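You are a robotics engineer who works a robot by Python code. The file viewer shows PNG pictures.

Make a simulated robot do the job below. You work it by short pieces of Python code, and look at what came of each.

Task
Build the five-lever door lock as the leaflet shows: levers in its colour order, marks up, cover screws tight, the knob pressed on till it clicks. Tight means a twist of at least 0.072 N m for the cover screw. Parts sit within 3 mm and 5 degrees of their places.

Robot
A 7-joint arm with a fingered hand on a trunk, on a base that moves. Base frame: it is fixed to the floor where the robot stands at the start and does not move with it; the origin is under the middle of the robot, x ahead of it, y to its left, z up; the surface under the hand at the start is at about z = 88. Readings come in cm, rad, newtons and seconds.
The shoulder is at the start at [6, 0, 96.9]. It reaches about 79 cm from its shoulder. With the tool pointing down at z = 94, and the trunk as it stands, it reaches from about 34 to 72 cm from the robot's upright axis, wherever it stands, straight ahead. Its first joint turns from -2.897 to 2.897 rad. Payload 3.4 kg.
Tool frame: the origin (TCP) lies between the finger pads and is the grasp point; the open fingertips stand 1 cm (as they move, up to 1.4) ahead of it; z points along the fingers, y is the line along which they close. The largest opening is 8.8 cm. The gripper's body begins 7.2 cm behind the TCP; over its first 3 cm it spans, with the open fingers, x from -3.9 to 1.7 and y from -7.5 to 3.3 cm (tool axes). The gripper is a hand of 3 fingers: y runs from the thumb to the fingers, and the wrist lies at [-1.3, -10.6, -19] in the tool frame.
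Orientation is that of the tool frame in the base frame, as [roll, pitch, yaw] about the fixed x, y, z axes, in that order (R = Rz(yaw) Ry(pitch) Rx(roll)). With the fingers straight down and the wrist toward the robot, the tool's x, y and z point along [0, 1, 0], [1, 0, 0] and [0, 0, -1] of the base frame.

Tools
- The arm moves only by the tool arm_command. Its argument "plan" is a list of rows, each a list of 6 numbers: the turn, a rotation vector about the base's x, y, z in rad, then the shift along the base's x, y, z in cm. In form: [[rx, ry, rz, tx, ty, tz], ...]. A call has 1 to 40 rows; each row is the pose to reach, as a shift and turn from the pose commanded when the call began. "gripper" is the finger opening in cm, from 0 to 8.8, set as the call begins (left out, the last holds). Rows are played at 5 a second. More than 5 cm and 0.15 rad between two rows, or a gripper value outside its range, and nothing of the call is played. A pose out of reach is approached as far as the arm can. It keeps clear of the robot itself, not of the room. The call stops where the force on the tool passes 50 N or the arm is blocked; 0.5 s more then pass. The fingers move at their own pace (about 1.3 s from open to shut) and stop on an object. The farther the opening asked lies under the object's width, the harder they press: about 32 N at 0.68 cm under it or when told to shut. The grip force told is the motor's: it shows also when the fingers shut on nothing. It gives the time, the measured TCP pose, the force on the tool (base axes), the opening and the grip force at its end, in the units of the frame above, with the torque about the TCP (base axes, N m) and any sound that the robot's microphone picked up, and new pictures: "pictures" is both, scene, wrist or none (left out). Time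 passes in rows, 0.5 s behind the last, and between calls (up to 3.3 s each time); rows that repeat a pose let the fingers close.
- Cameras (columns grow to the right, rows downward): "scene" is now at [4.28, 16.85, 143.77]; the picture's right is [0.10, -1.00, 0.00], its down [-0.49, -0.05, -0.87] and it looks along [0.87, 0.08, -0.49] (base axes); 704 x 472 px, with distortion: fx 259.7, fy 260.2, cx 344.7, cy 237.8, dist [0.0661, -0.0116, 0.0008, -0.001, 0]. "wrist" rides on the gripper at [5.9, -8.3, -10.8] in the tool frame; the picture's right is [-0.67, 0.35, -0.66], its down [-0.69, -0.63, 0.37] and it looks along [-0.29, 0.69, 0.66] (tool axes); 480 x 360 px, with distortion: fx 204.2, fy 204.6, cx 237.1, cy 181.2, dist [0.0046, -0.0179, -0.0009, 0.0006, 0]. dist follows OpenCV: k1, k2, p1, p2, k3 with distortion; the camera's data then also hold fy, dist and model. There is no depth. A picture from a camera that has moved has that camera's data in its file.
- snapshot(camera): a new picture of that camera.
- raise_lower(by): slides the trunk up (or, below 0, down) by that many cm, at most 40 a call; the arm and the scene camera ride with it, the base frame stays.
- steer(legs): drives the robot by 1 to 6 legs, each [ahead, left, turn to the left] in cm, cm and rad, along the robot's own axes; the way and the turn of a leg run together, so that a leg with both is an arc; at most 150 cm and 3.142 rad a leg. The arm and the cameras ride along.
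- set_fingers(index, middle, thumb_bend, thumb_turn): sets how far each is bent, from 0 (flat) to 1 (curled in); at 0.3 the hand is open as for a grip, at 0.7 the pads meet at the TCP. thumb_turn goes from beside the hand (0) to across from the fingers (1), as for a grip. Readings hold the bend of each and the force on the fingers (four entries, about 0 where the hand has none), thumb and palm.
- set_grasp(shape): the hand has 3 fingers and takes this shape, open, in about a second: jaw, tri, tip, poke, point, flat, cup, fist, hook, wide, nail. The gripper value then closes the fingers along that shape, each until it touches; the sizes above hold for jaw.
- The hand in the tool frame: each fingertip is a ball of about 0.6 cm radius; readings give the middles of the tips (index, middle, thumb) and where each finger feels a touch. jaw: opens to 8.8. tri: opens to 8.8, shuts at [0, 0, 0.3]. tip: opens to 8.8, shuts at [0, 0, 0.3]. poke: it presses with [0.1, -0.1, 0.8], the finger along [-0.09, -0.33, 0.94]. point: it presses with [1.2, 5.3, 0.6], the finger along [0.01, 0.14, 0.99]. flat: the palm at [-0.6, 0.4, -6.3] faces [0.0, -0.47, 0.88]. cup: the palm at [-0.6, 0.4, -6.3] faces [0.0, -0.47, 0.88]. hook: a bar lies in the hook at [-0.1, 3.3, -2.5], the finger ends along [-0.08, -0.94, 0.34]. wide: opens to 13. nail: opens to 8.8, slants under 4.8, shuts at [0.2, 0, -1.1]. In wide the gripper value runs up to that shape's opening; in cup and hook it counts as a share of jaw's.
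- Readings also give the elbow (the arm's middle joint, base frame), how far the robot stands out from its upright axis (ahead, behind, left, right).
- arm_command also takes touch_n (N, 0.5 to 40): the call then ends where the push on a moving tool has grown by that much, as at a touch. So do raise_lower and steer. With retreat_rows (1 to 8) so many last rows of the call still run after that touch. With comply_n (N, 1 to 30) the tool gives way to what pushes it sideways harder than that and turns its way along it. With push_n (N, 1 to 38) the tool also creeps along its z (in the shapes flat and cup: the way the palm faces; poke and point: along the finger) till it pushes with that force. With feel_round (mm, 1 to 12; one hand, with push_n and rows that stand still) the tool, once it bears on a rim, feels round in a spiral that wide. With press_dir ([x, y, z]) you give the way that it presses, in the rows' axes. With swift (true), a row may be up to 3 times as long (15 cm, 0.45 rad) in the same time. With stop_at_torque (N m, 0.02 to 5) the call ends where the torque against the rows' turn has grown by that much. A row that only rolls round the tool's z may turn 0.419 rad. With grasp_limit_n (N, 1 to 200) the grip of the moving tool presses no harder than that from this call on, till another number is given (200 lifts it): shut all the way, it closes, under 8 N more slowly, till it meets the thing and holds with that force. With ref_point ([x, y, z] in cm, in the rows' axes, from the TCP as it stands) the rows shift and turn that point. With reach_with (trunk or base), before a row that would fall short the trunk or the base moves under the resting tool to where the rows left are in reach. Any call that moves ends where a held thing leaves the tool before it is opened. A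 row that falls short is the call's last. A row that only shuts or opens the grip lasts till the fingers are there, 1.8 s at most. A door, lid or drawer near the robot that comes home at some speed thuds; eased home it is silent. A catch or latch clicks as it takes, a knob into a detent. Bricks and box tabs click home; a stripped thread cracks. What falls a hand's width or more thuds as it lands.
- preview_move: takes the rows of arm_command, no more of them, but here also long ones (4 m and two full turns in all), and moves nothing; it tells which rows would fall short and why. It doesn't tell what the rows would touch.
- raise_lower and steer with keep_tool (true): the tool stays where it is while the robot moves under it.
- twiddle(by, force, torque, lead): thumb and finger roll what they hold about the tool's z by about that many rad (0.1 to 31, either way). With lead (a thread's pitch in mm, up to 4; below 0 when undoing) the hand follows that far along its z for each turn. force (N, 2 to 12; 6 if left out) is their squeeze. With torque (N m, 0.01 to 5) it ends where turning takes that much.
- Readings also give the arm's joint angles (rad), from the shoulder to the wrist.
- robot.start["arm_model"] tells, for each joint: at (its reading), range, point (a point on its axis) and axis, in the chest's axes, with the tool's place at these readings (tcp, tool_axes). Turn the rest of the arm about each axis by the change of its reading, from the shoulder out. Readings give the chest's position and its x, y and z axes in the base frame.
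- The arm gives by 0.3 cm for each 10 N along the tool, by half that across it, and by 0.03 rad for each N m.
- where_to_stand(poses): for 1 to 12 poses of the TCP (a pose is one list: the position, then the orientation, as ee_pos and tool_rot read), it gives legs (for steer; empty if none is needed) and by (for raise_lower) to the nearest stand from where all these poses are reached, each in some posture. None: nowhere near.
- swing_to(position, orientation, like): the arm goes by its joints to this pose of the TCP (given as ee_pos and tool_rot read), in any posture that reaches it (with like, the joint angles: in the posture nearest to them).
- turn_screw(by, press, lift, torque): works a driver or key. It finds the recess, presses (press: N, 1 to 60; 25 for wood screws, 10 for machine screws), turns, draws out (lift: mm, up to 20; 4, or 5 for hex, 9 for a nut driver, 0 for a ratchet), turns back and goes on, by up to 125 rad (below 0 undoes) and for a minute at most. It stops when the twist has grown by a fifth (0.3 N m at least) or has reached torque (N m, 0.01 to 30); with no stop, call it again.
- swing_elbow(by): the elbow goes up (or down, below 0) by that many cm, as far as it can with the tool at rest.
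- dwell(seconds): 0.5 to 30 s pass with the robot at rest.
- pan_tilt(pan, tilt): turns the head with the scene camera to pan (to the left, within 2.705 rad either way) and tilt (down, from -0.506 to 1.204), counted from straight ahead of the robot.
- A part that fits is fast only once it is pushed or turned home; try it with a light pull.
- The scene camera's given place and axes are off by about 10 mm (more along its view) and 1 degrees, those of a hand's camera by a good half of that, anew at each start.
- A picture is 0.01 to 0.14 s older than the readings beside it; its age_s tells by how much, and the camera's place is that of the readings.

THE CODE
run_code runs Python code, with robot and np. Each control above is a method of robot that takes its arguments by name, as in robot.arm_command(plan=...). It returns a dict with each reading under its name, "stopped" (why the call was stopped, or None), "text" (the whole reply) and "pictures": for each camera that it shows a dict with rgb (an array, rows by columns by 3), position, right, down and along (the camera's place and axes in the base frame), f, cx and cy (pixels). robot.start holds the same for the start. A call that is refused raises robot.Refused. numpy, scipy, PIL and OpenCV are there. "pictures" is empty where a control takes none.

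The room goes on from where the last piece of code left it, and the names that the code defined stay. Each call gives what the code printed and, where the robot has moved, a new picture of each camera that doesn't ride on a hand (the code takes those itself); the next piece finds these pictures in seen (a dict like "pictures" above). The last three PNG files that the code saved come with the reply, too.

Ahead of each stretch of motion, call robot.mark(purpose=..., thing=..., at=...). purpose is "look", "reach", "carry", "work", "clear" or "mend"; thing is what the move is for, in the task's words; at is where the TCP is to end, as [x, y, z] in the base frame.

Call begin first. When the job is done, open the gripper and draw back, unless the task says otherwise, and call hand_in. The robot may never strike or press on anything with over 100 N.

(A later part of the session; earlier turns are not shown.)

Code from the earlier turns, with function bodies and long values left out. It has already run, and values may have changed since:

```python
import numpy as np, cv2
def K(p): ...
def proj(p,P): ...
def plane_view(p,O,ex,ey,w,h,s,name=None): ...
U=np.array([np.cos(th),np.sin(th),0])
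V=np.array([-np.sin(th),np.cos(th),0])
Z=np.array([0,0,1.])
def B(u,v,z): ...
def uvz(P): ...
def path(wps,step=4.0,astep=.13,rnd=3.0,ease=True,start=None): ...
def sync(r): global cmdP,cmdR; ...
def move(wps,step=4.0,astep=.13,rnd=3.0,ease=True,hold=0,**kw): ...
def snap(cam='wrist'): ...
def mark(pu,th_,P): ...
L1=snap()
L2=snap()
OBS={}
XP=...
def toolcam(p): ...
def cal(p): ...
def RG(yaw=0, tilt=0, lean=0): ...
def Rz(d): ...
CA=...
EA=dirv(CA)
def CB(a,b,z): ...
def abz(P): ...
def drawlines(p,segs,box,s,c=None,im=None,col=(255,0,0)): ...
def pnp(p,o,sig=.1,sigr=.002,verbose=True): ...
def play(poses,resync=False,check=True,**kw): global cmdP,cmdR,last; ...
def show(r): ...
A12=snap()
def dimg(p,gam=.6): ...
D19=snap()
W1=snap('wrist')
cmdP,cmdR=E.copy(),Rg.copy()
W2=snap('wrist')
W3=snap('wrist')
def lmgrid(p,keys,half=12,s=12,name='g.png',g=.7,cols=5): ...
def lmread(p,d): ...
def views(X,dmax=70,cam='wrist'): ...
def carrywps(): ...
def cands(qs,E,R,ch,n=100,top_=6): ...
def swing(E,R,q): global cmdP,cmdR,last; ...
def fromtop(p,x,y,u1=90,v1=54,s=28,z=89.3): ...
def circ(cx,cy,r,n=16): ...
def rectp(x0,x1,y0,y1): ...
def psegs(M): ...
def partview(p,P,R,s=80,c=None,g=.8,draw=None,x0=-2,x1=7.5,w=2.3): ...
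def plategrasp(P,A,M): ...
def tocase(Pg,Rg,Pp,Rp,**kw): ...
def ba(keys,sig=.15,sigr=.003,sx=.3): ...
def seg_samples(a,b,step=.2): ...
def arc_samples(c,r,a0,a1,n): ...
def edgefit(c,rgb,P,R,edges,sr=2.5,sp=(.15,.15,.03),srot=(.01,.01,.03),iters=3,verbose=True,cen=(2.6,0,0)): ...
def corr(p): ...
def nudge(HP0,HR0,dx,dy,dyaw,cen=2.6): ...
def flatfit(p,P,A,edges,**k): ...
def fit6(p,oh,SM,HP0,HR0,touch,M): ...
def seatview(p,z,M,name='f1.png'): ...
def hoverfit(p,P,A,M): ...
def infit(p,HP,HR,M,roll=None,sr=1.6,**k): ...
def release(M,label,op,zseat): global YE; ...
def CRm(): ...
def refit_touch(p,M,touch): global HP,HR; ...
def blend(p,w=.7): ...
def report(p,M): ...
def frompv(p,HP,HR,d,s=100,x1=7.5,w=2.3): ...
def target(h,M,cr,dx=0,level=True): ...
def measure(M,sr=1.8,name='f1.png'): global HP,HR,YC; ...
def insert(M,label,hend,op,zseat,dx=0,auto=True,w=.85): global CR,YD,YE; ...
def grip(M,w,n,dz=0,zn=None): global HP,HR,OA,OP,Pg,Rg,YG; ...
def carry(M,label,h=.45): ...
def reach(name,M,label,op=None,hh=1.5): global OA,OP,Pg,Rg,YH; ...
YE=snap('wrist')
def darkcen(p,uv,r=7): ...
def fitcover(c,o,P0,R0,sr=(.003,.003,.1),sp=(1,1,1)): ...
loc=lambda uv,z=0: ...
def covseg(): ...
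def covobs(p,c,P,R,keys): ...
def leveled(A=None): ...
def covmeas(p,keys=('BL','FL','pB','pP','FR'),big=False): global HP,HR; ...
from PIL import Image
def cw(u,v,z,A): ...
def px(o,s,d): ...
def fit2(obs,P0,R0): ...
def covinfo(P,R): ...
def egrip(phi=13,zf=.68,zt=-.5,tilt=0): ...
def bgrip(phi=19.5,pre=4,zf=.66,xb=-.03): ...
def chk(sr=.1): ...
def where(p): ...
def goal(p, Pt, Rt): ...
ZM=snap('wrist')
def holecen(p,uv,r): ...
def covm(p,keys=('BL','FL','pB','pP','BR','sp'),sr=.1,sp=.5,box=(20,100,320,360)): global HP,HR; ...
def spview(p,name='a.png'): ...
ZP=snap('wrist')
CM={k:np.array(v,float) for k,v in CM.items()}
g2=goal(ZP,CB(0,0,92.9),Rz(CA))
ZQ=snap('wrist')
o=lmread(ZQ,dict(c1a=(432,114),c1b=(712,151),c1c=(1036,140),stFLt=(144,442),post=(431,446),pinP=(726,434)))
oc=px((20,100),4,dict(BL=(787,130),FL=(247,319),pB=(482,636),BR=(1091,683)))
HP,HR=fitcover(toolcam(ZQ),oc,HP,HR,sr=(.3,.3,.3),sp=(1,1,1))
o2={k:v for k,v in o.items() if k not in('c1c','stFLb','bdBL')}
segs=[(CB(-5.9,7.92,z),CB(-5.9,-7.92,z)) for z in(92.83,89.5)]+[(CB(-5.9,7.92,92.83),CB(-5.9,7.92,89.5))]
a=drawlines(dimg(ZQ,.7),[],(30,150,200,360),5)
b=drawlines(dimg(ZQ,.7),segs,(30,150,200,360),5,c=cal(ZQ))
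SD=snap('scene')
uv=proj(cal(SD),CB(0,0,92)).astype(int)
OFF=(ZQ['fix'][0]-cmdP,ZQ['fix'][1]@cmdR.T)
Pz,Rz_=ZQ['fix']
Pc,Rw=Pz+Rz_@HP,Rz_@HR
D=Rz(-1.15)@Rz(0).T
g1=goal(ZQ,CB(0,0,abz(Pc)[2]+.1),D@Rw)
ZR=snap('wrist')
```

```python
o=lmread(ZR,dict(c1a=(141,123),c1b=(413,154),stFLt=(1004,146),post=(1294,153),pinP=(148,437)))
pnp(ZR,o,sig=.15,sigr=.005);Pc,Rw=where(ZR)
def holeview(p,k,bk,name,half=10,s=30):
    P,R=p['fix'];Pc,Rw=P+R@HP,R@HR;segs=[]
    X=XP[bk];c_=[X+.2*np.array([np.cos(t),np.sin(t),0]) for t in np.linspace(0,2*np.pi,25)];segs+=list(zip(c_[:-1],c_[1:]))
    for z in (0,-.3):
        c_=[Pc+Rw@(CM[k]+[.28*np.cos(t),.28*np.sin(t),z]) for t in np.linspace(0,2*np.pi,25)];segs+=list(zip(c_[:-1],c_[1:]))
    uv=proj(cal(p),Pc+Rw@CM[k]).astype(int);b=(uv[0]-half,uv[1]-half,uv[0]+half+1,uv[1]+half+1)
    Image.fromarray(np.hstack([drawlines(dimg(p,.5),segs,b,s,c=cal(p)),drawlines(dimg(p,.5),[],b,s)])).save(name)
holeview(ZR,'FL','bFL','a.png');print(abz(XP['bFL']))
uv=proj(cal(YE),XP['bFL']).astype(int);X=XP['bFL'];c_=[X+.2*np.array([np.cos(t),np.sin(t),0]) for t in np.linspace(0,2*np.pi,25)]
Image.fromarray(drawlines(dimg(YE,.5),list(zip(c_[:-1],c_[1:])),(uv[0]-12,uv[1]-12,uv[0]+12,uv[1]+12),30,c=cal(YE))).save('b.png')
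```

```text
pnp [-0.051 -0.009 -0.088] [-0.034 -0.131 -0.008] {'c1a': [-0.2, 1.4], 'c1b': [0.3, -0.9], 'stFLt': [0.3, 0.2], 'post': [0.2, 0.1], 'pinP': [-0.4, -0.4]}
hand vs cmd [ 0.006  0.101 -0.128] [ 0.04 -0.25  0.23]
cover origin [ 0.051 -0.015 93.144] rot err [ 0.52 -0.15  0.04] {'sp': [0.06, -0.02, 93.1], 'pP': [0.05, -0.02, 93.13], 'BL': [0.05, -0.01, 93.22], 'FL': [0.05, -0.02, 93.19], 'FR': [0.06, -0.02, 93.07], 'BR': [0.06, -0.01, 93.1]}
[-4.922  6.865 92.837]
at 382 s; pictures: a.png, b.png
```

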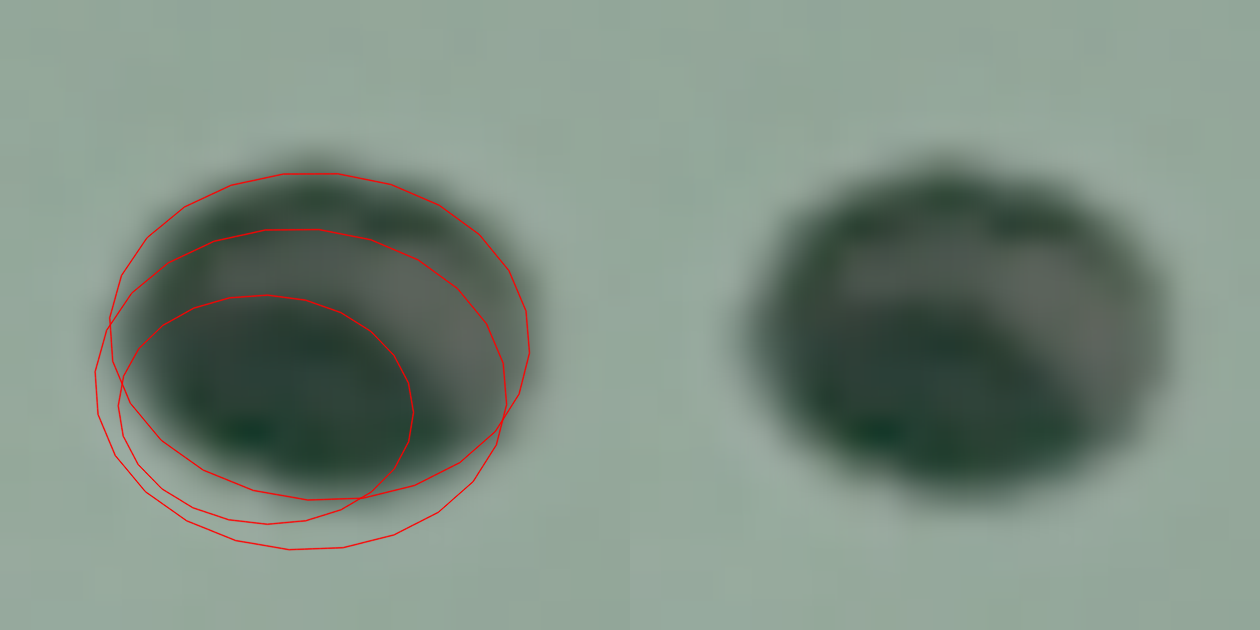

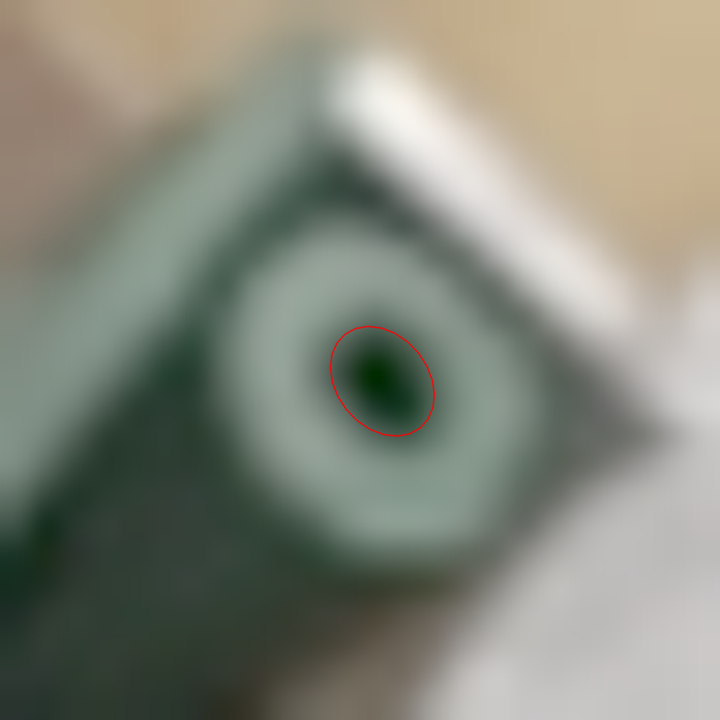

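```python
P=cmdP-EA*.04
play([(P-Z*.08,cmdR),(P-Z*.18,cmdR)],touch_n=6)
mark('clear','cover',cmdP+Z*4)
play([(cmdP,cmdR)]*2,gripper=3.6)
ZS=snap('wrist');ZS['fix']=(cmdP+(ZR['fix'][0]-ZR['cmd'][0]),ZR['fix'][1])
HP,HR=ZS['fix'][1].T@(CB(0,0,93.13)-ZS['fix'][0]),ZS['fix'][1].T@Rz(CA)
covm(ZS,keys=('BL','FL','pB','BR'));where(ZS)
lmgrid(ZS,['c1a','c1b','c1c','stFLt','post','pinP','bFL','bBL','bBR','bdBL'],cols=5)
```

```text
t 383.1 uvz [64.476  2.339 94.28 ] rot [-2.7  3.9 20. ] F [-0.5 -0.4 -3.2] M [ 0.03 -0.1   0.01] w 1.24 g 14.1 ff [7.5, 6.4, 0.1, 0.0, 11.8, 0.0]
   > touch: [[0.19, 1.08, 0.69], [-0.48, 1.01, 1.0], [0.1, -1.05, 0.18]]
   ee-cmd [-0.087  0.103  0.01 ]
t 384.6 uvz [64.456  2.516 94.23 ] rot [-2.8  4.  20. ] F [-0.6  0.5  1.1] M [ 0.01 -0.02 -0.03] w 3.67 g 0.0 ff [0.2, 0.0, 0.1, 0.1, 0.0, 0.0]
   > mean force: [0.03, -0.09, -0.57]
   ee-cmd [-0.107  0.279 -0.04 ]
{'BL': [0.2, 0.2], 'FL': [-0.2, 0.0], 'pB': [0.1, -0.1], 'BR': [-0.0, -0.1]} [-0.05  0.03  0.15] [-0.04 -0.4   0.11]
tips in cover frame [array([3.51, 1.88, 0.57]), array([4.04, 0.59, 0.66]), array([-0.81, -0.13,  1.13])] [0.2, 0.0, 0.1, 0.1, 0.0, 0.0]
hand vs cmd [ 0.006  0.101 -0.128] [ 0.04 -0.25  0.23]
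cover origin [ 0.04  -0.049 92.98 ] rot err [-0.04 -0.4   0.11] {'sp': [0.05, -0.05, 92.98], 'pP': [0.04, -0.05, 92.97], 'BL': [0.03, -0.04, 93.01], 'FL': [0.03, -0.06, 92.94], 'FR': [0.05, -0.06, 92.95], 'BR': [0.05, -0.04, 93.02]}
at 385 s; pictures: scene, f1.png, g.png
```

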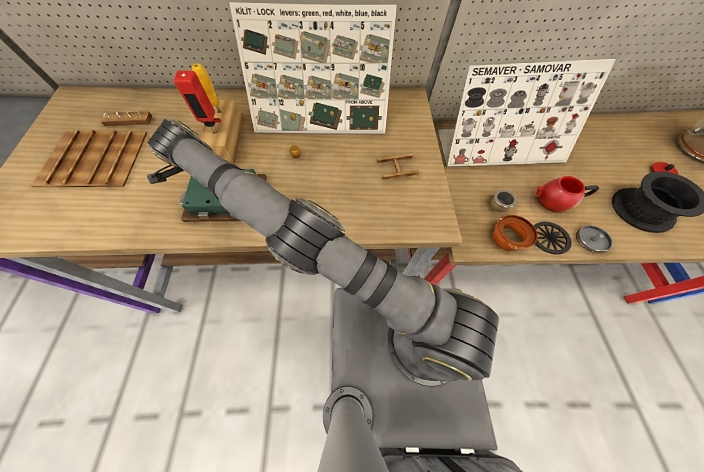

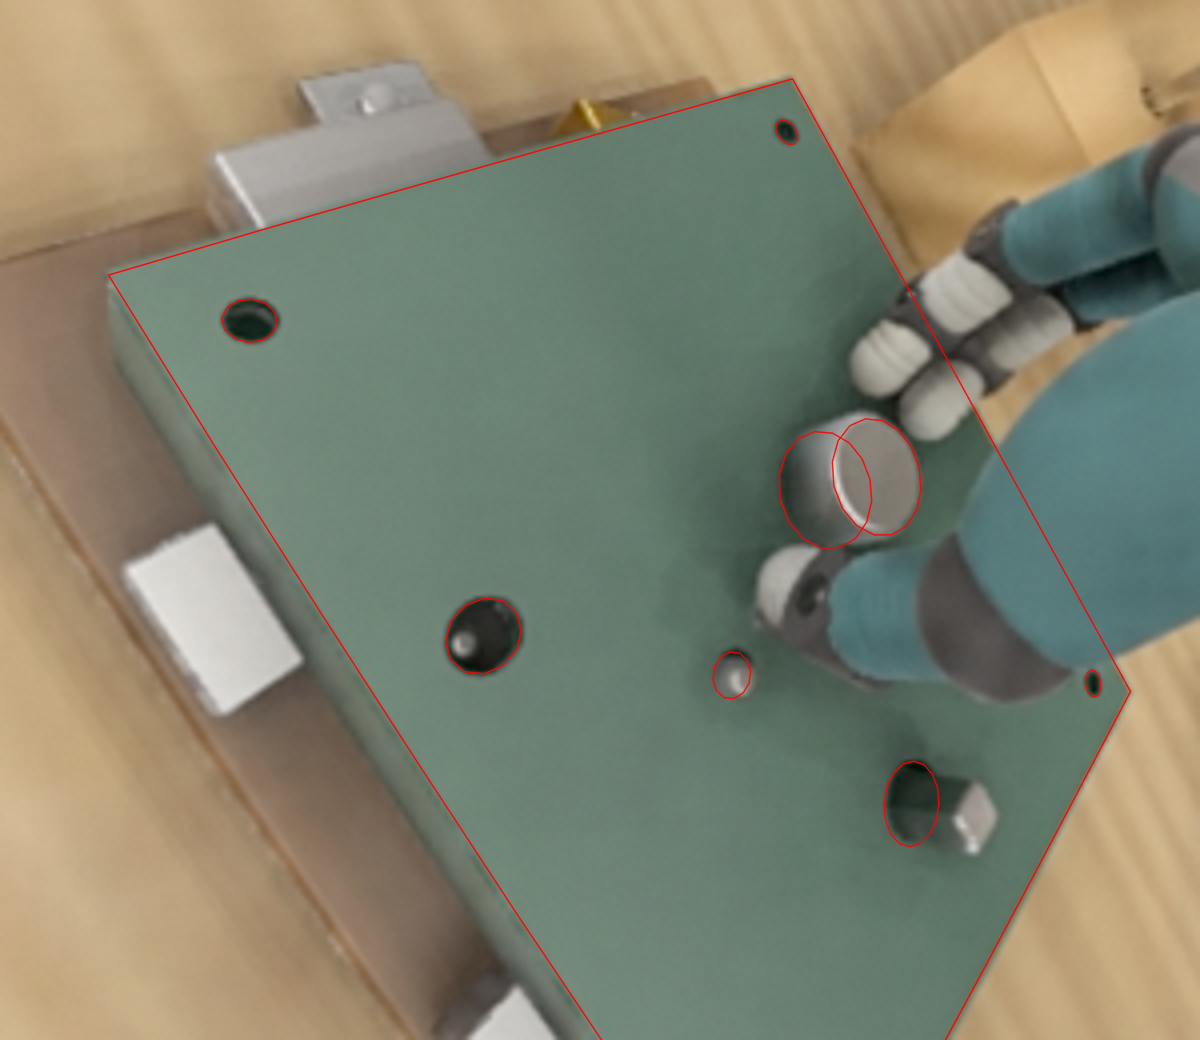

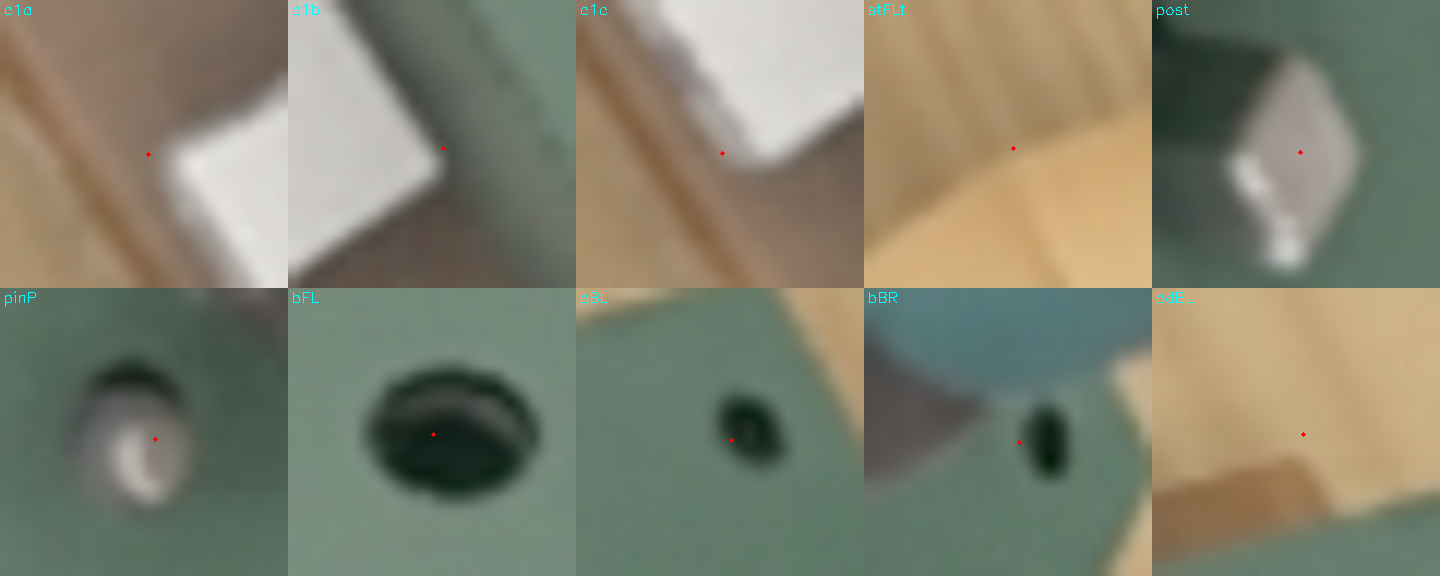

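```python
o=lmread(ZS,dict(c1a=(168,150),c1b=(446,168),stFLt=(1008,150),post=(1294,160),pinP=(160,450)))
pnp(ZS,o,sig=.15,sigr=.005);Pc,Rw=where(ZS);COVP,COVR=Pc,Rw
holeview(ZS,'FL','bFL','a.png')
# best views of the leaflet
for n in ('L1','L2'):
    p=globals()[n];print(n,p['cam'],uvz(cal(p)['position']))
print({k:np.round(uvz(XP[k]),2).tolist() for k in XP if k in('leafBL','s1','s2','s3','stFLt','stFRt','stFLb','stFRb','blkFRb','blkFRt','blkBRt','blkBRb','rkFR','rkBR')})
Image.fromarray(np.vstack([L1['rgb'],L2['rgb']])).resize((960,1440),Image.LANCZOS).save('b.png')
```

```text
pnp [ 0.104 -0.121 -0.017] [-0.042 -0.038  0.14 ] {'c1a': [-0.5, 1.6], 'c1b': [0.5, -0.8], 'stFLt': [0.4, 0.4], 'post': [0.2, -0.2], 'pinP': [-0.5, -0.2]}
hand vs cmd [-0.003  0.158 -0.057] [ 0.04 -0.03  0.14]
cover origin [ 0.026  0.011 93.056] rot err [-0.03 -0.18  0.03] {'sp': [0.03, 0.01, 93.06], 'pP': [0.03, 0.01, 93.05], 'BL': [0.02, 0.01, 93.07], 'FL': [0.02, 0.01, 93.04], 'FR': [0.03, 0.01, 93.04], 'BR': [0.03, 0.01, 93.08]}
L1 wrist [ 72.011 -19.605 111.514]
L2 wrist [ 79.77  -10.45  110.687]
{'stFLt': [75.49, 8.96, 95.03], 'stFRt': [75.68, 2.01, 95.03], 'stFLb': [75.48, 8.96, 88.17], 'stFRb': [75.82, 2.09, 88.09], 'leafBL': [88.61, -2.29, 88.43], 'rkFR': [66.93, 30.24, 88.27], 'rkBR': [87.87, 30.66, 88.33], 's1': [92.59, 42.29, 90.53], 's2': [93.11, 39.45, 90.41], 's3': [93.36, 36.4, 90.4], 'blkFRb': [91.78, 31.11, 88.02], 'blkFRt': [91.85, 31.07, 89.49], 'blkBRt': [95.87, 31.66, 89.34], 'blkBRb': [95.76, 31.5, 88.04]}
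at 385 s; pictures: a.png, b.png
```

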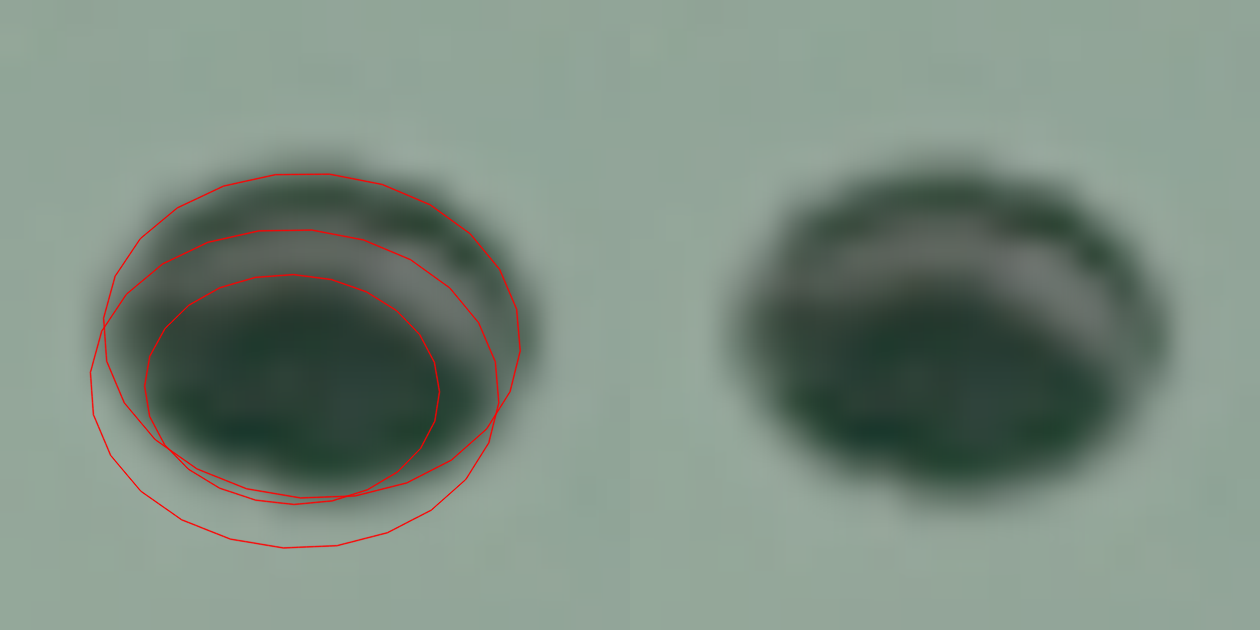

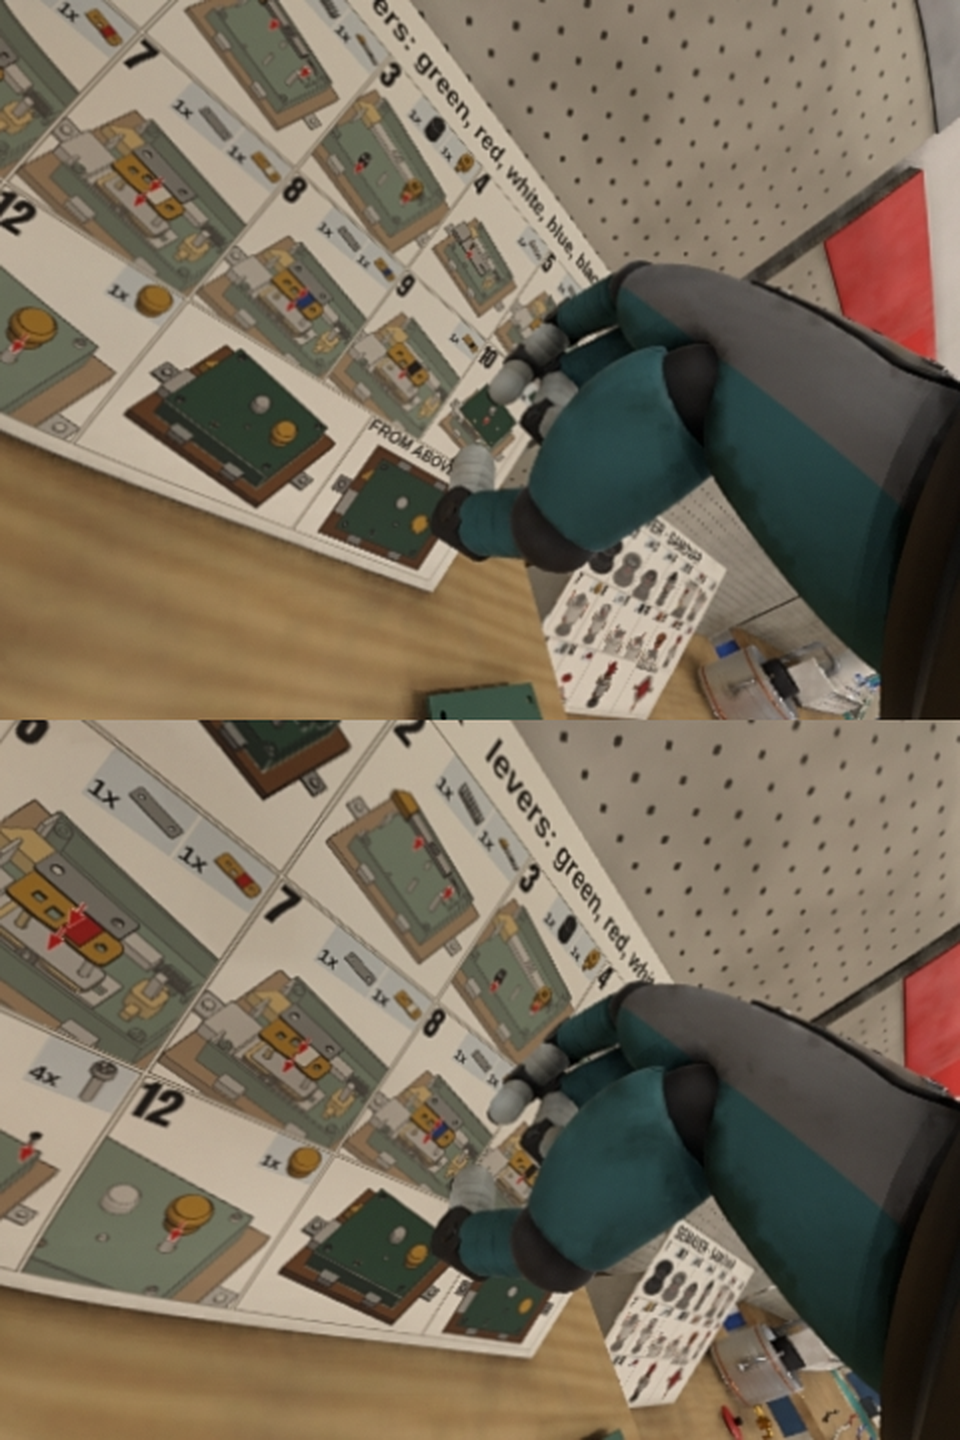

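```python
vs=views(B(80.7,5.6,99),45)
for v in vs: print(v)
print(views(B(80.7,5.6,110),45))
```

```text
(np.float64(20.1), 'W3', [330.0, 90.0], [79.0, 25.0, 103.0])
(np.float64(20.1), 'W4', [360.0, 76.0], [79.0, 26.0, 100.0])
(np.float64(24.0), 'D19', [300.0, 30.0], [57.0, 6.0, 98.0])
(np.float64(24.1), 'A12', [331.0, 101.0], [57.0, 10.0, 103.0])
(np.float64(24.1), 'D4', [284.0, 39.0], [57.0, 6.0, 99.0])
(np.float64(24.2), 'D13', [286.0, 40.0], [57.0, 7.0, 99.0])
(np.float64(24.2), 'D14', [298.0, 33.0], [56.0, 7.0, 98.0])
(np.float64(24.2), 'D17', [305.0, 27.0], [57.0, 6.0, 98.0])
(np.float64(24.2), 'D18', [304.0, 28.0], [57.0, 6.0, 98.0])
(np.float64(24.3), 'A11', [331.0, 102.0], [57.0, 10.0, 103.0])
(np.float64(24.3), 'D15', [297.0, 33.0], [56.0, 7.0, 98.0])
(np.float64(24.3), 'D20', [315.0, 42.0], [57.0, 8.0, 95.0])
(np.float64(24.3), 'D5', [303.0, 30.0], [56.0, 7.0, 98.0])
(np.float64(24.4), 'A9', [334.0, 108.0], [57.0, 11.0, 102.0])
(np.float64(24.4), 'D16', [294.0, 36.0], [56.0, 7.0, 99.0])
(np.float64(24.4), 'D21', [320.0, 41.0], [57.0, 8.0, 95.0])
(np.float64(24.4), 'D23', [305.0, 30.0], [56.0, 7.0, 98.0])
(np.float64(24.4), 'D24', [305.0, 31.0], [56.0, 7.0, 98.0])
(np.float64(24.4), 'D25', [316.0, 38.0], [57.0, 8.0, 95.0])
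(np.float64(24.4), 'D26', [320.0, 36.0], [57.0, 8.0, 95.0])
(np.float64(24.4), 'D6', [304.0, 25.0], [56.0, 6.0, 98.0])
(np.float64(24.4), 'D8', [290.0, 39.0], [56.0, 7.0, 99.0])
(np.float64(24.5), 'A10', [335.0, 109.0], [57.0, 12.0, 102.0])
(np.float64(24.5), 'A8', [335.0, 109.0], [57.0, 12.0, 102.0])
(np.float64(24.6), 'A7', [323.0, 107.0], [57.0, 12.0, 103.0])
(np.float64(24.6), 'D22', [273.0, 63.0], [56.0, 8.0, 101.0])
(np.float64(24.8), 'A6', [328.0, 112.0], [57.0, 11.0, 103.0])
(np.float64(24.8), 'D27', [272.0, 59.0], [56.0, 8.0, 101.0])
(np.float64(24.9), 'A5', [319.0, 118.0], [57.0, 11.0, 104.0])
(np.float64(25.2), 'D7', [266.0, 64.0], [56.0, 8.0, 102.0])
(np.float64(25.4), 'A13', [297.0, 123.0], [57.0, 10.0, 107.0])
(np.float64(25.9), 'ZR', [339.0, 108.0], [56.0, 5.0, 105.0])
(np.float64(25.9), 'ZS', [341.0, 107.0], [56.0, 6.0, 105.0])
(np.float64(26.0), 'ZQ', [341.0, 109.0], [55.0, 5.0, 105.0])
(np.float64(26.1), 'W2', [272.0, 92.0], [75.0, 29.0, 108.0])
(np.float64(26.1), 'ZM', [316.0, 107.0], [56.0, 6.0, 107.0])
(np.float64(26.1), 'ZN', [316.0, 107.0], [56.0, 6.0, 107.0])
(np.float64(26.2), 'D9', [317.0, 119.0], [56.0, 15.0, 98.0])
(np.float64(26.2), 'ZO', [324.0, 110.0], [56.0, 6.0, 106.0])
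(np.float64(26.4), 'ZP', [332.0, 113.0], [55.0, 5.0, 106.0])
(np.float64(26.6), 'ZL', [324.0, 121.0], [55.0, 6.0, 107.0])
(np.float64(27.5), 'W7', [262.0, 36.0], [54.0, 3.0, 106.0])
(np.float64(27.7), 'W5', [253.0, 44.0], [55.0, 3.0, 108.0])
(np.float64(28.5), 'Y7', [398.0, 328.0], [55.0, -5.0, 107.0])
(np.float64(28.7), 'W13', [391.0, 315.0], [56.0, -5.0, 110.0])
(np.float64(28.7), 'Y4', [392.0, 325.0], [55.0, -5.0, 107.0])
(np.float64(29.1), 'C1', [197.0, 29.0], [56.0, -3.0, 111.0])
(np.float64(29.1), 'YE', [375.0, 321.0], [55.0, -5.0, 109.0])
(np.float64(42.0), 'D1', [342.0, 97.0], [46.0, 29.0, 101.0])
(np.float64(43.3), 'D2', [370.0, 101.0], [47.0, 33.0, 97.0])
(np.float64(43.3), 'D3', [368.0, 101.0], [47.0, 33.0, 97.0])
[(np.float64(24.3), 'A4', [415.0, 77.0], [58.0, 13.0, 108.0]), (np.float64(24.4), 'A13', [411.0, 48.0], [57.0, 10.0, 107.0]), (np.float64(24.9), 'A12', [468.0, 11.0], [57.0, 10.0, 103.0]), (np.float64(25.0), 'ZM', [443.0, 35.0], [56.0, 6.0, 107.0]), (np.float64(25.0), 'ZN', [443.0, 35.0], [56.0, 6.0, 107.0]), (np.float64(25.1), 'A11', [467.0, 13.0], [57.0, 10.0, 103.0]), (np.float64(25.2), 'A5', [453.0, 51.0], [57.0, 11.0, 104.0]), (np.float64(25.3), 'A7', [461.0, 35.0], [57.0, 12.0, 103.0]), (np.float64(25.4), 'ZO', [455.0, 38.0], [56.0, 6.0, 106.0]), (np.float64(25.5), 'A6', [466.0, 43.0], [57.0, 11.0, 103.0]), (np.float64(25.6), 'ZL', [452.0, 57.0], [55.0, 6.0, 107.0]), (np.float64(25.8), 'ZP', [463.0, 42.0], [55.0, 5.0, 106.0]), (np.float64(26.0), 'D22', [397.0, 12.0], [56.0, 8.0, 101.0]), (np.float64(26.4), 'D7', [385.0, 10.0], [56.0, 8.0, 102.0]), (np.float64(28.0), 'C2', [382.0, 89.0], [53.0, 2.0, 111.0]), (np.float64(28.1), 'D20', [446.0, 22.0], [57.0, 8.0, 95.0]), (np.float64(28.3), 'D25', [447.0, 18.0], [57.0, 8.0, 95.0]), (np.float64(28.4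), 'D26', [452.0, 17.0], [57.0, 8.0, 95.0]), (np.float64(28.5), 'D21', [451.0, 21.0], [57.0, 8.0, 95.0]), (np.float64(28.6), 'D11', [436.0, 88.0], [57.0, 16.0, 98.0]), (np.float64(28.6), 'D9', [435.0, 81.0], [56.0, 15.0, 98.0]), (np.float64(28.8), 'D10', [436.0, 87.0], [56.0, 16.0, 98.0]), (np.float64(28.8), 'D12', [434.0, 91.0], [57.0, 16.0, 99.0]), (np.float64(30.4), 'W1', [419.0, 144.0], [59.0, 27.0, 109.0]), (np.float64(42.8), 'D1', [424.0, 71.0], [46.0, 29.0, 101.0])]
at 385 s; pictures: none, as the robot has not moved
```

```python
def elev(p,axis,c0,lo,hi,z0,z1,s):
    # axis 'u': plane u=c0 seen from the front, columns v from hi to lo ; axis 'v': plane v=c0 seen from the left, columns u from hi to lo
    c=cal(dimg(p,.8))
    im=plane_view(c,B(c0,hi,z1),-V,-Z,hi-lo,z1-z0,s) if axis=='u' else plane_view(c,B(hi,c0,z1),-U,-Z,hi-lo,z1-z0,s)
    for z in np.arange(np.ceil(z0),z1):
        y=int((z1-z)*s);cv2.putText(im,'%g'%z,(1,y+4),0,.4,(0,0,255),1)
        for x in np.arange(np.ceil(lo),hi): cv2.circle(im,(int((hi-x)*s),y),1,(0,255,255),-1)
    for x in np.arange(np.ceil(lo),hi): cv2.putText(im,'%g'%x,(int((hi-x)*s)-7,12),0,.4,(0,0,255),1)
    return im
Image.fromarray(np.hstack([elev(ZM,'u',79,1,10,93,112,50),elev(A12,'u',79,1,10,93,112,50),elev(ZS,'u',79,1,10,93,112,50)])).save('a.png')
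Image.fromarray(np.hstack([elev(W3,'v',7.3,76,85,93,112,50),elev(W2,'v',7.3,76,85,93,112,50),elev(W1,'v',7.3,76,85,93,112,50)])).save('b.png')
Image.fromarray(np.hstack([elev(ZS,'u',80.7,2,9,94,101,90),elev(D19,'u',80.7,2,9,94,101,90)])).save('c.png')
```

```text
at 385 s; pictures: a.png, b.png, c.png
```

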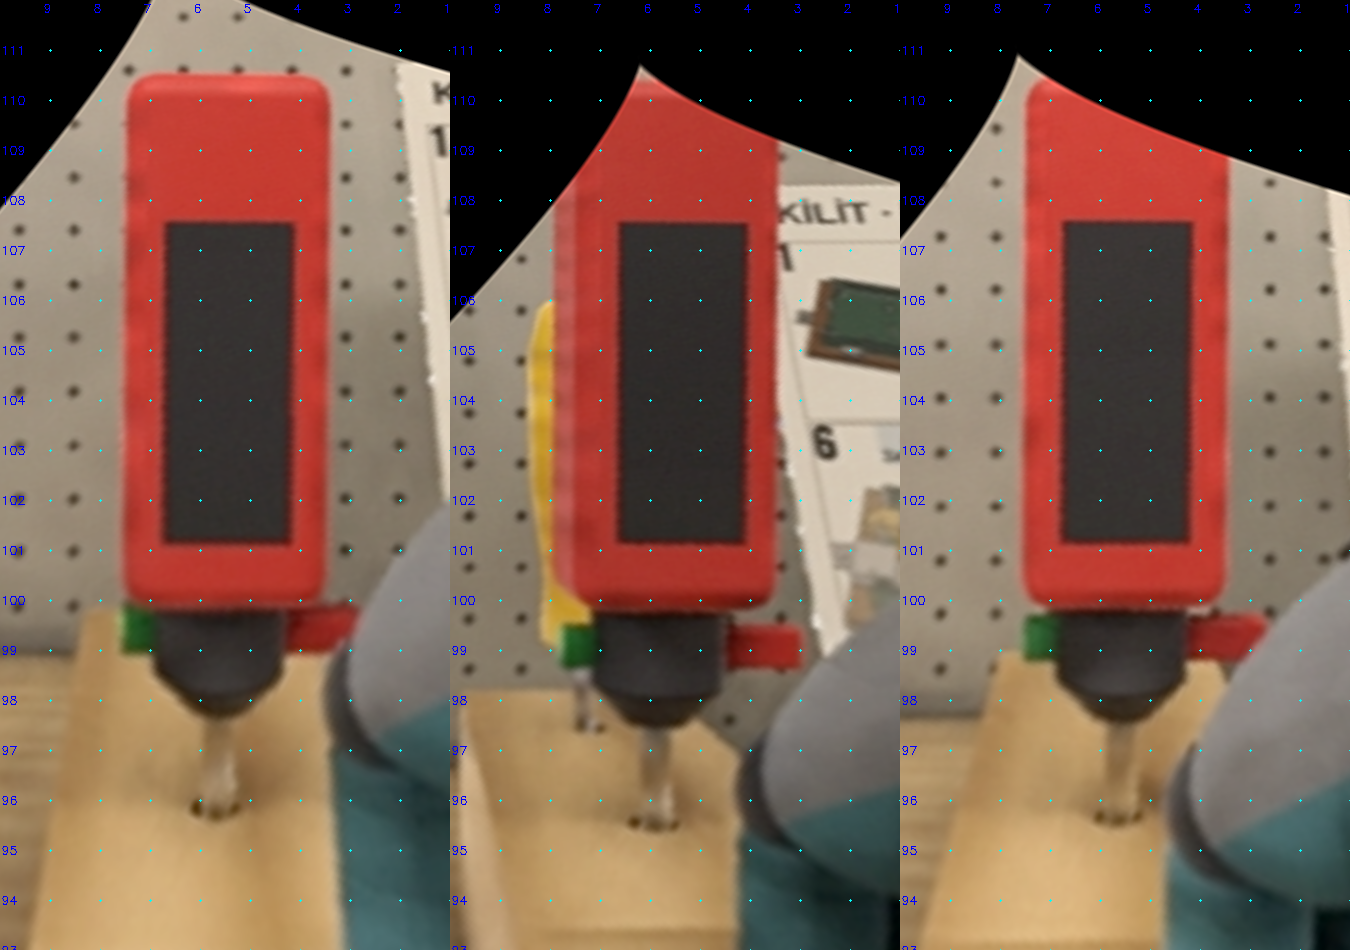

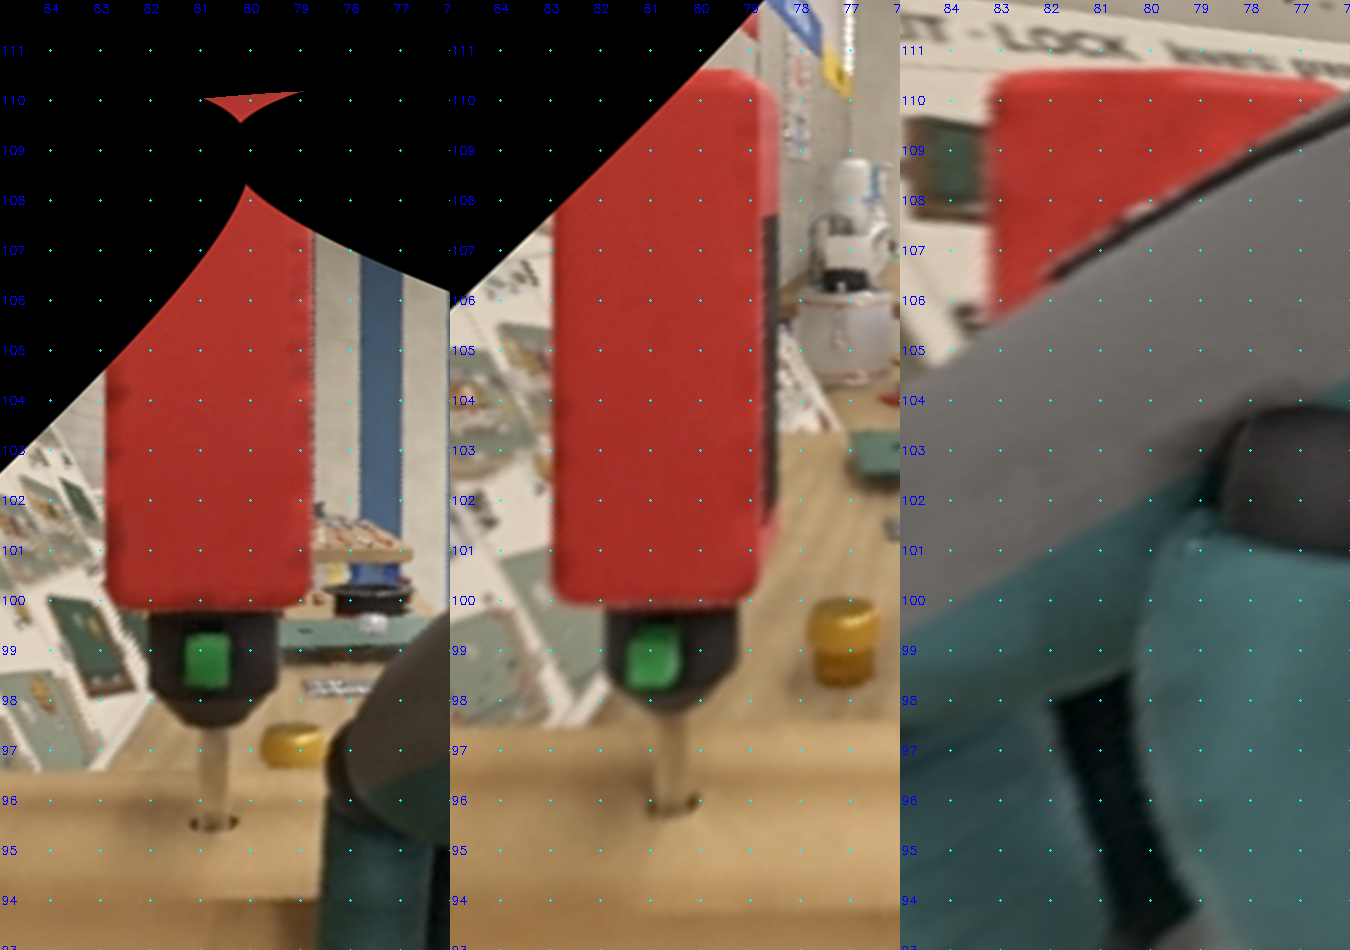

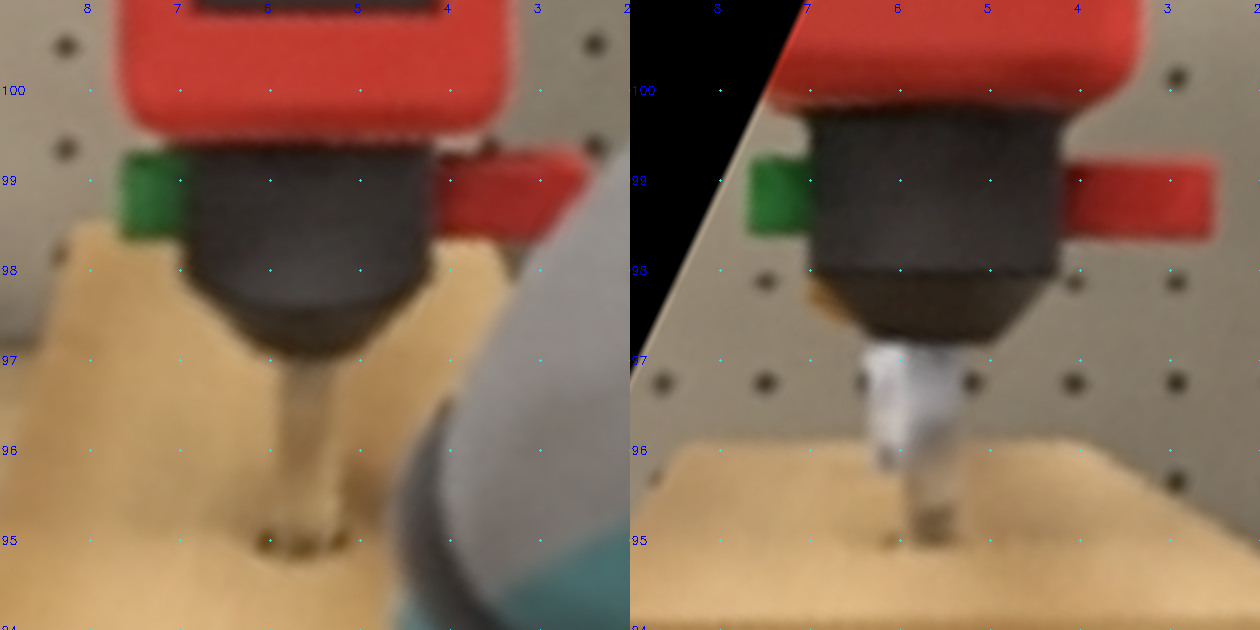

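```python
mark('clear','cover',B(68,0,104))
last=robot.raise_lower(by=4.2);sync(last);show(last);print(last['trunk travel left (down, up)'])
mark('reach','electric driver',B(80.8,5.5,106.3))
move([(B(68,0,103.5),RG(20))],step=3,gripper=6.0)
last=robot.steer(legs=[[0,54,0],[8.6,18,0]],keep_tool=True);sync(last);show(last);print(last['stopped'],uvz(np.array(last['chest position'])),last['robot x, y, heading'],last['joint angles'])
SE=snap('scene');E1=snap('wrist')
Image.fromarray(SE['rgb']).resize((1408,944),Image.BICUBIC).save('a.png')
Image.fromarray(E1['rgb']).resize((1440,1080),Image.LANCZOS).save('b.png')
```

```text
t 385.9 uvz [64.489  2.53  98.43 ] rot [-2.9  4.1 20.1] F [-1.  -0.2  0.4] M [ 0.03 -0.02  0.01] w 3.68 g 0.0 ff [0.1, 0.1, 0.0, 0.0, 0.1, 0.1]
[-58.7, 0.3]
t 387.4 uvz [ 67.974  -0.166 103.68 ] rot [-0.3  0.1 19.8] F [ 0.1 -0.  -0.2] M [-0.   -0.02  0.05] w 5.71 g 0.1 ff [0.0, 0.0, 0.0, 0.0, 0.0, 0.1]
   ee-cmd [-0.026 -0.166  0.18 ]
t 403.0 uvz [ 68.043  -0.117 103.65 ] rot [-0.1 -0.  20.1] F [ 0.1 -0.8  0.4] M [0.03 0.   0.02] w 5.71 g 0.0 ff [0.0, 0.1, 0.0, 0.0, 0.1, 0.0]
None [ 27.981  24.625 111.51 ] [23.16, 28.78, 0.171] [0.279, 0.323, -0.681, 1.848, 0.977, 1.065, -1.784]
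at 403 s; pictures: scene, a.png, b.png
```

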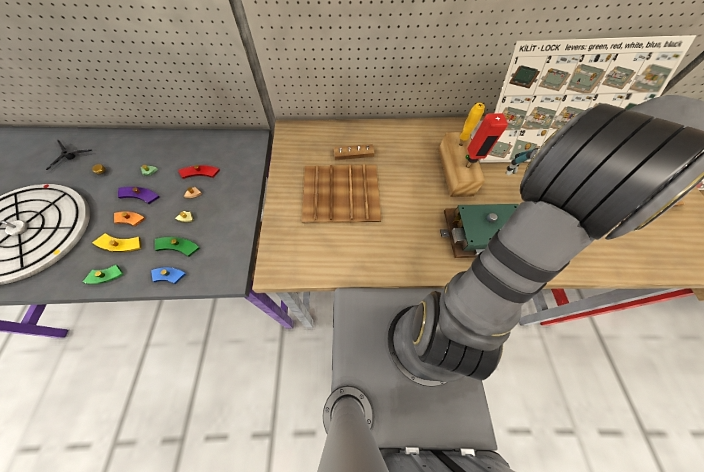

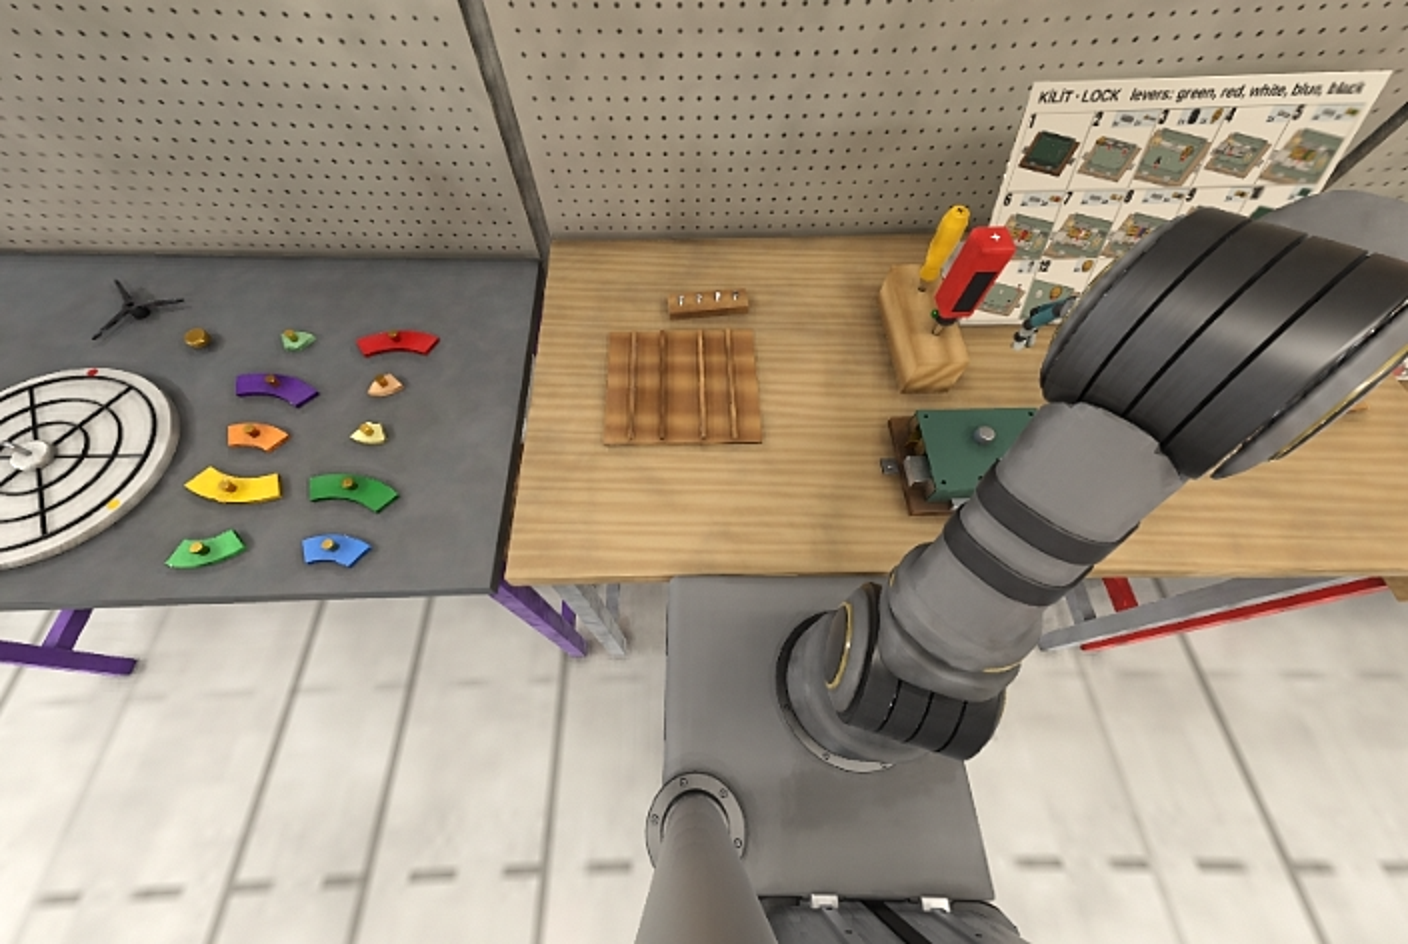

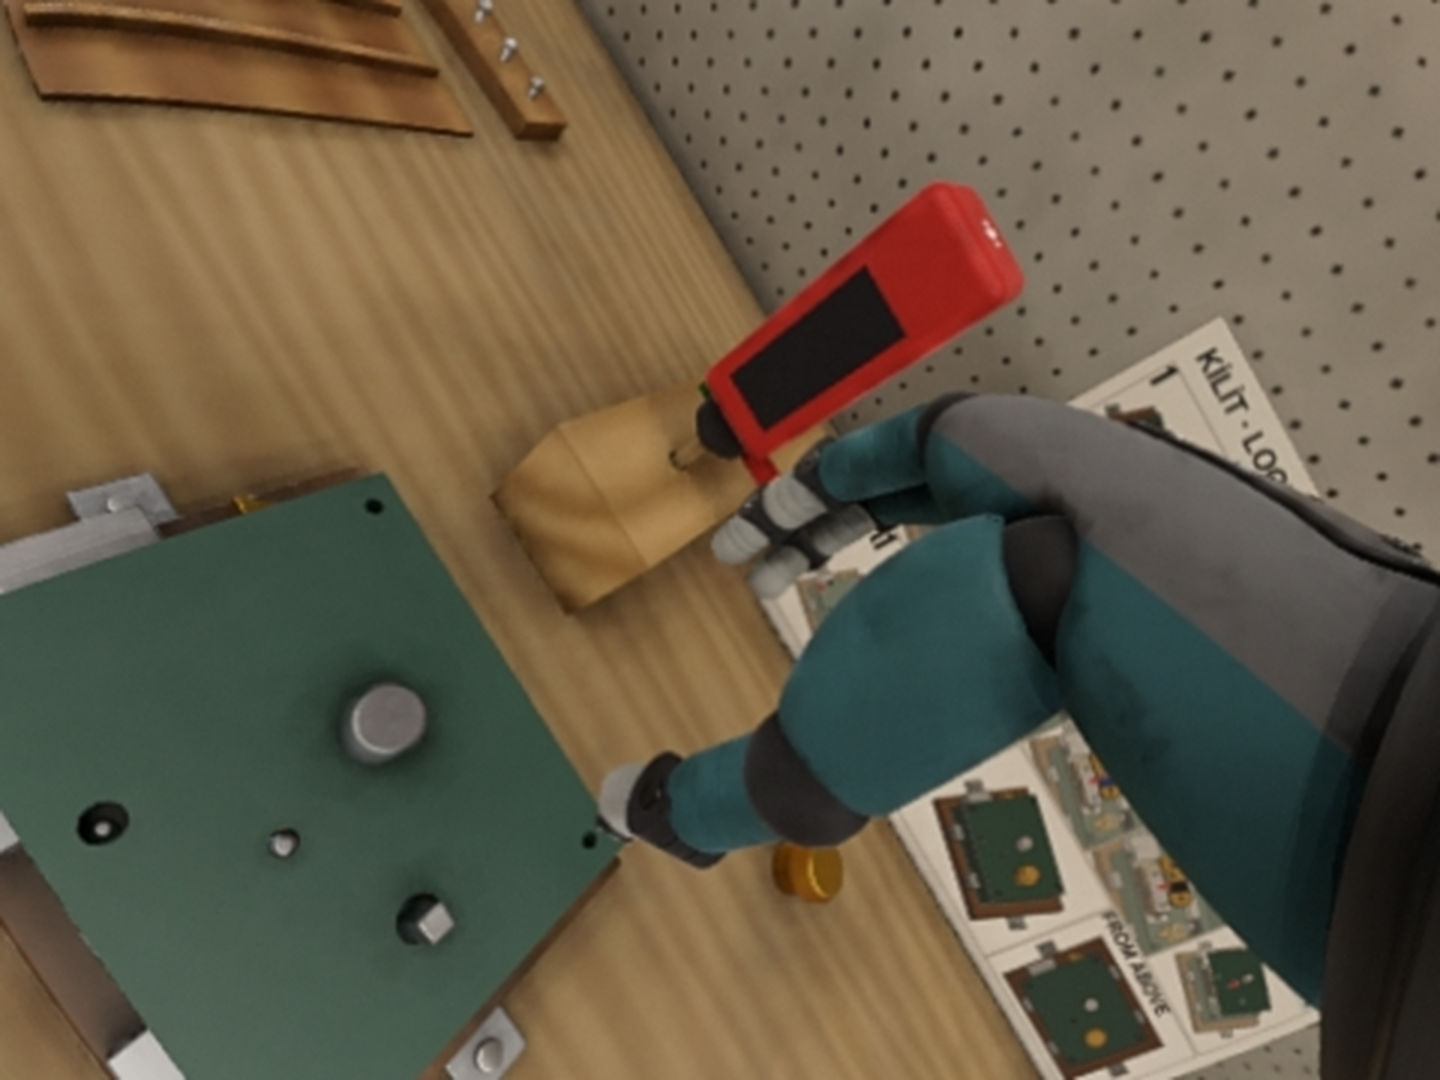

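```python
for k in ('BL','BR','FL','FR','pB'):
    XP['k'+k]=CB(CM[k][0]+.026,CM[k][1]+.01,93.06);OBS['k'+k]={}
XP['kbt']=CB(1.45,.51,94.5);OBS['kbt']={}
XP['stH']=B(80.72,5.65,95.03);OBS['stH']={}
E1['fix']=((E1['ee']+cmdP)/2,cmdR)
lmgrid(E1,['kBL','kBR','kpB','pinP','post','tabL','tabR','stFLt','stFRt','stFLb','stFRb','rkBR','stH','blkFRb','blkBRt'],cols=5)
PN={'pTL':B(78.8,6.72,107.58),'pTR':B(78.8,4.15,107.58),'pBL':B(78.8,6.75,101.15),'pBR':B(78.8,4.18,101.15)}
XP.update(PN)
for k in PN: OBS[k]={}
ims=[]
for p in (E1,ZM,ZS):
    lmgrid(p,list(PN)+['stH'],half=10,s=14,name='t.png',cols=5);ims.append(np.array(Image.open('t.png')))
Image.fromarray(np.vstack(ims)).save('a.png')
import os;os.remove('t.png')
PG={id(p):dict(p['_g']) for p in (E1,ZM,ZS)}
lmgrid(E1,['kBL','kBR','kpB','pinP','post','tabL','tabR','stFLt','stFRt','stFLb','stFRb','rkBR','stH','blkFRb','blkBRt'],cols=5)
```

```text
at 403 s; pictures: a.png, g.png
```

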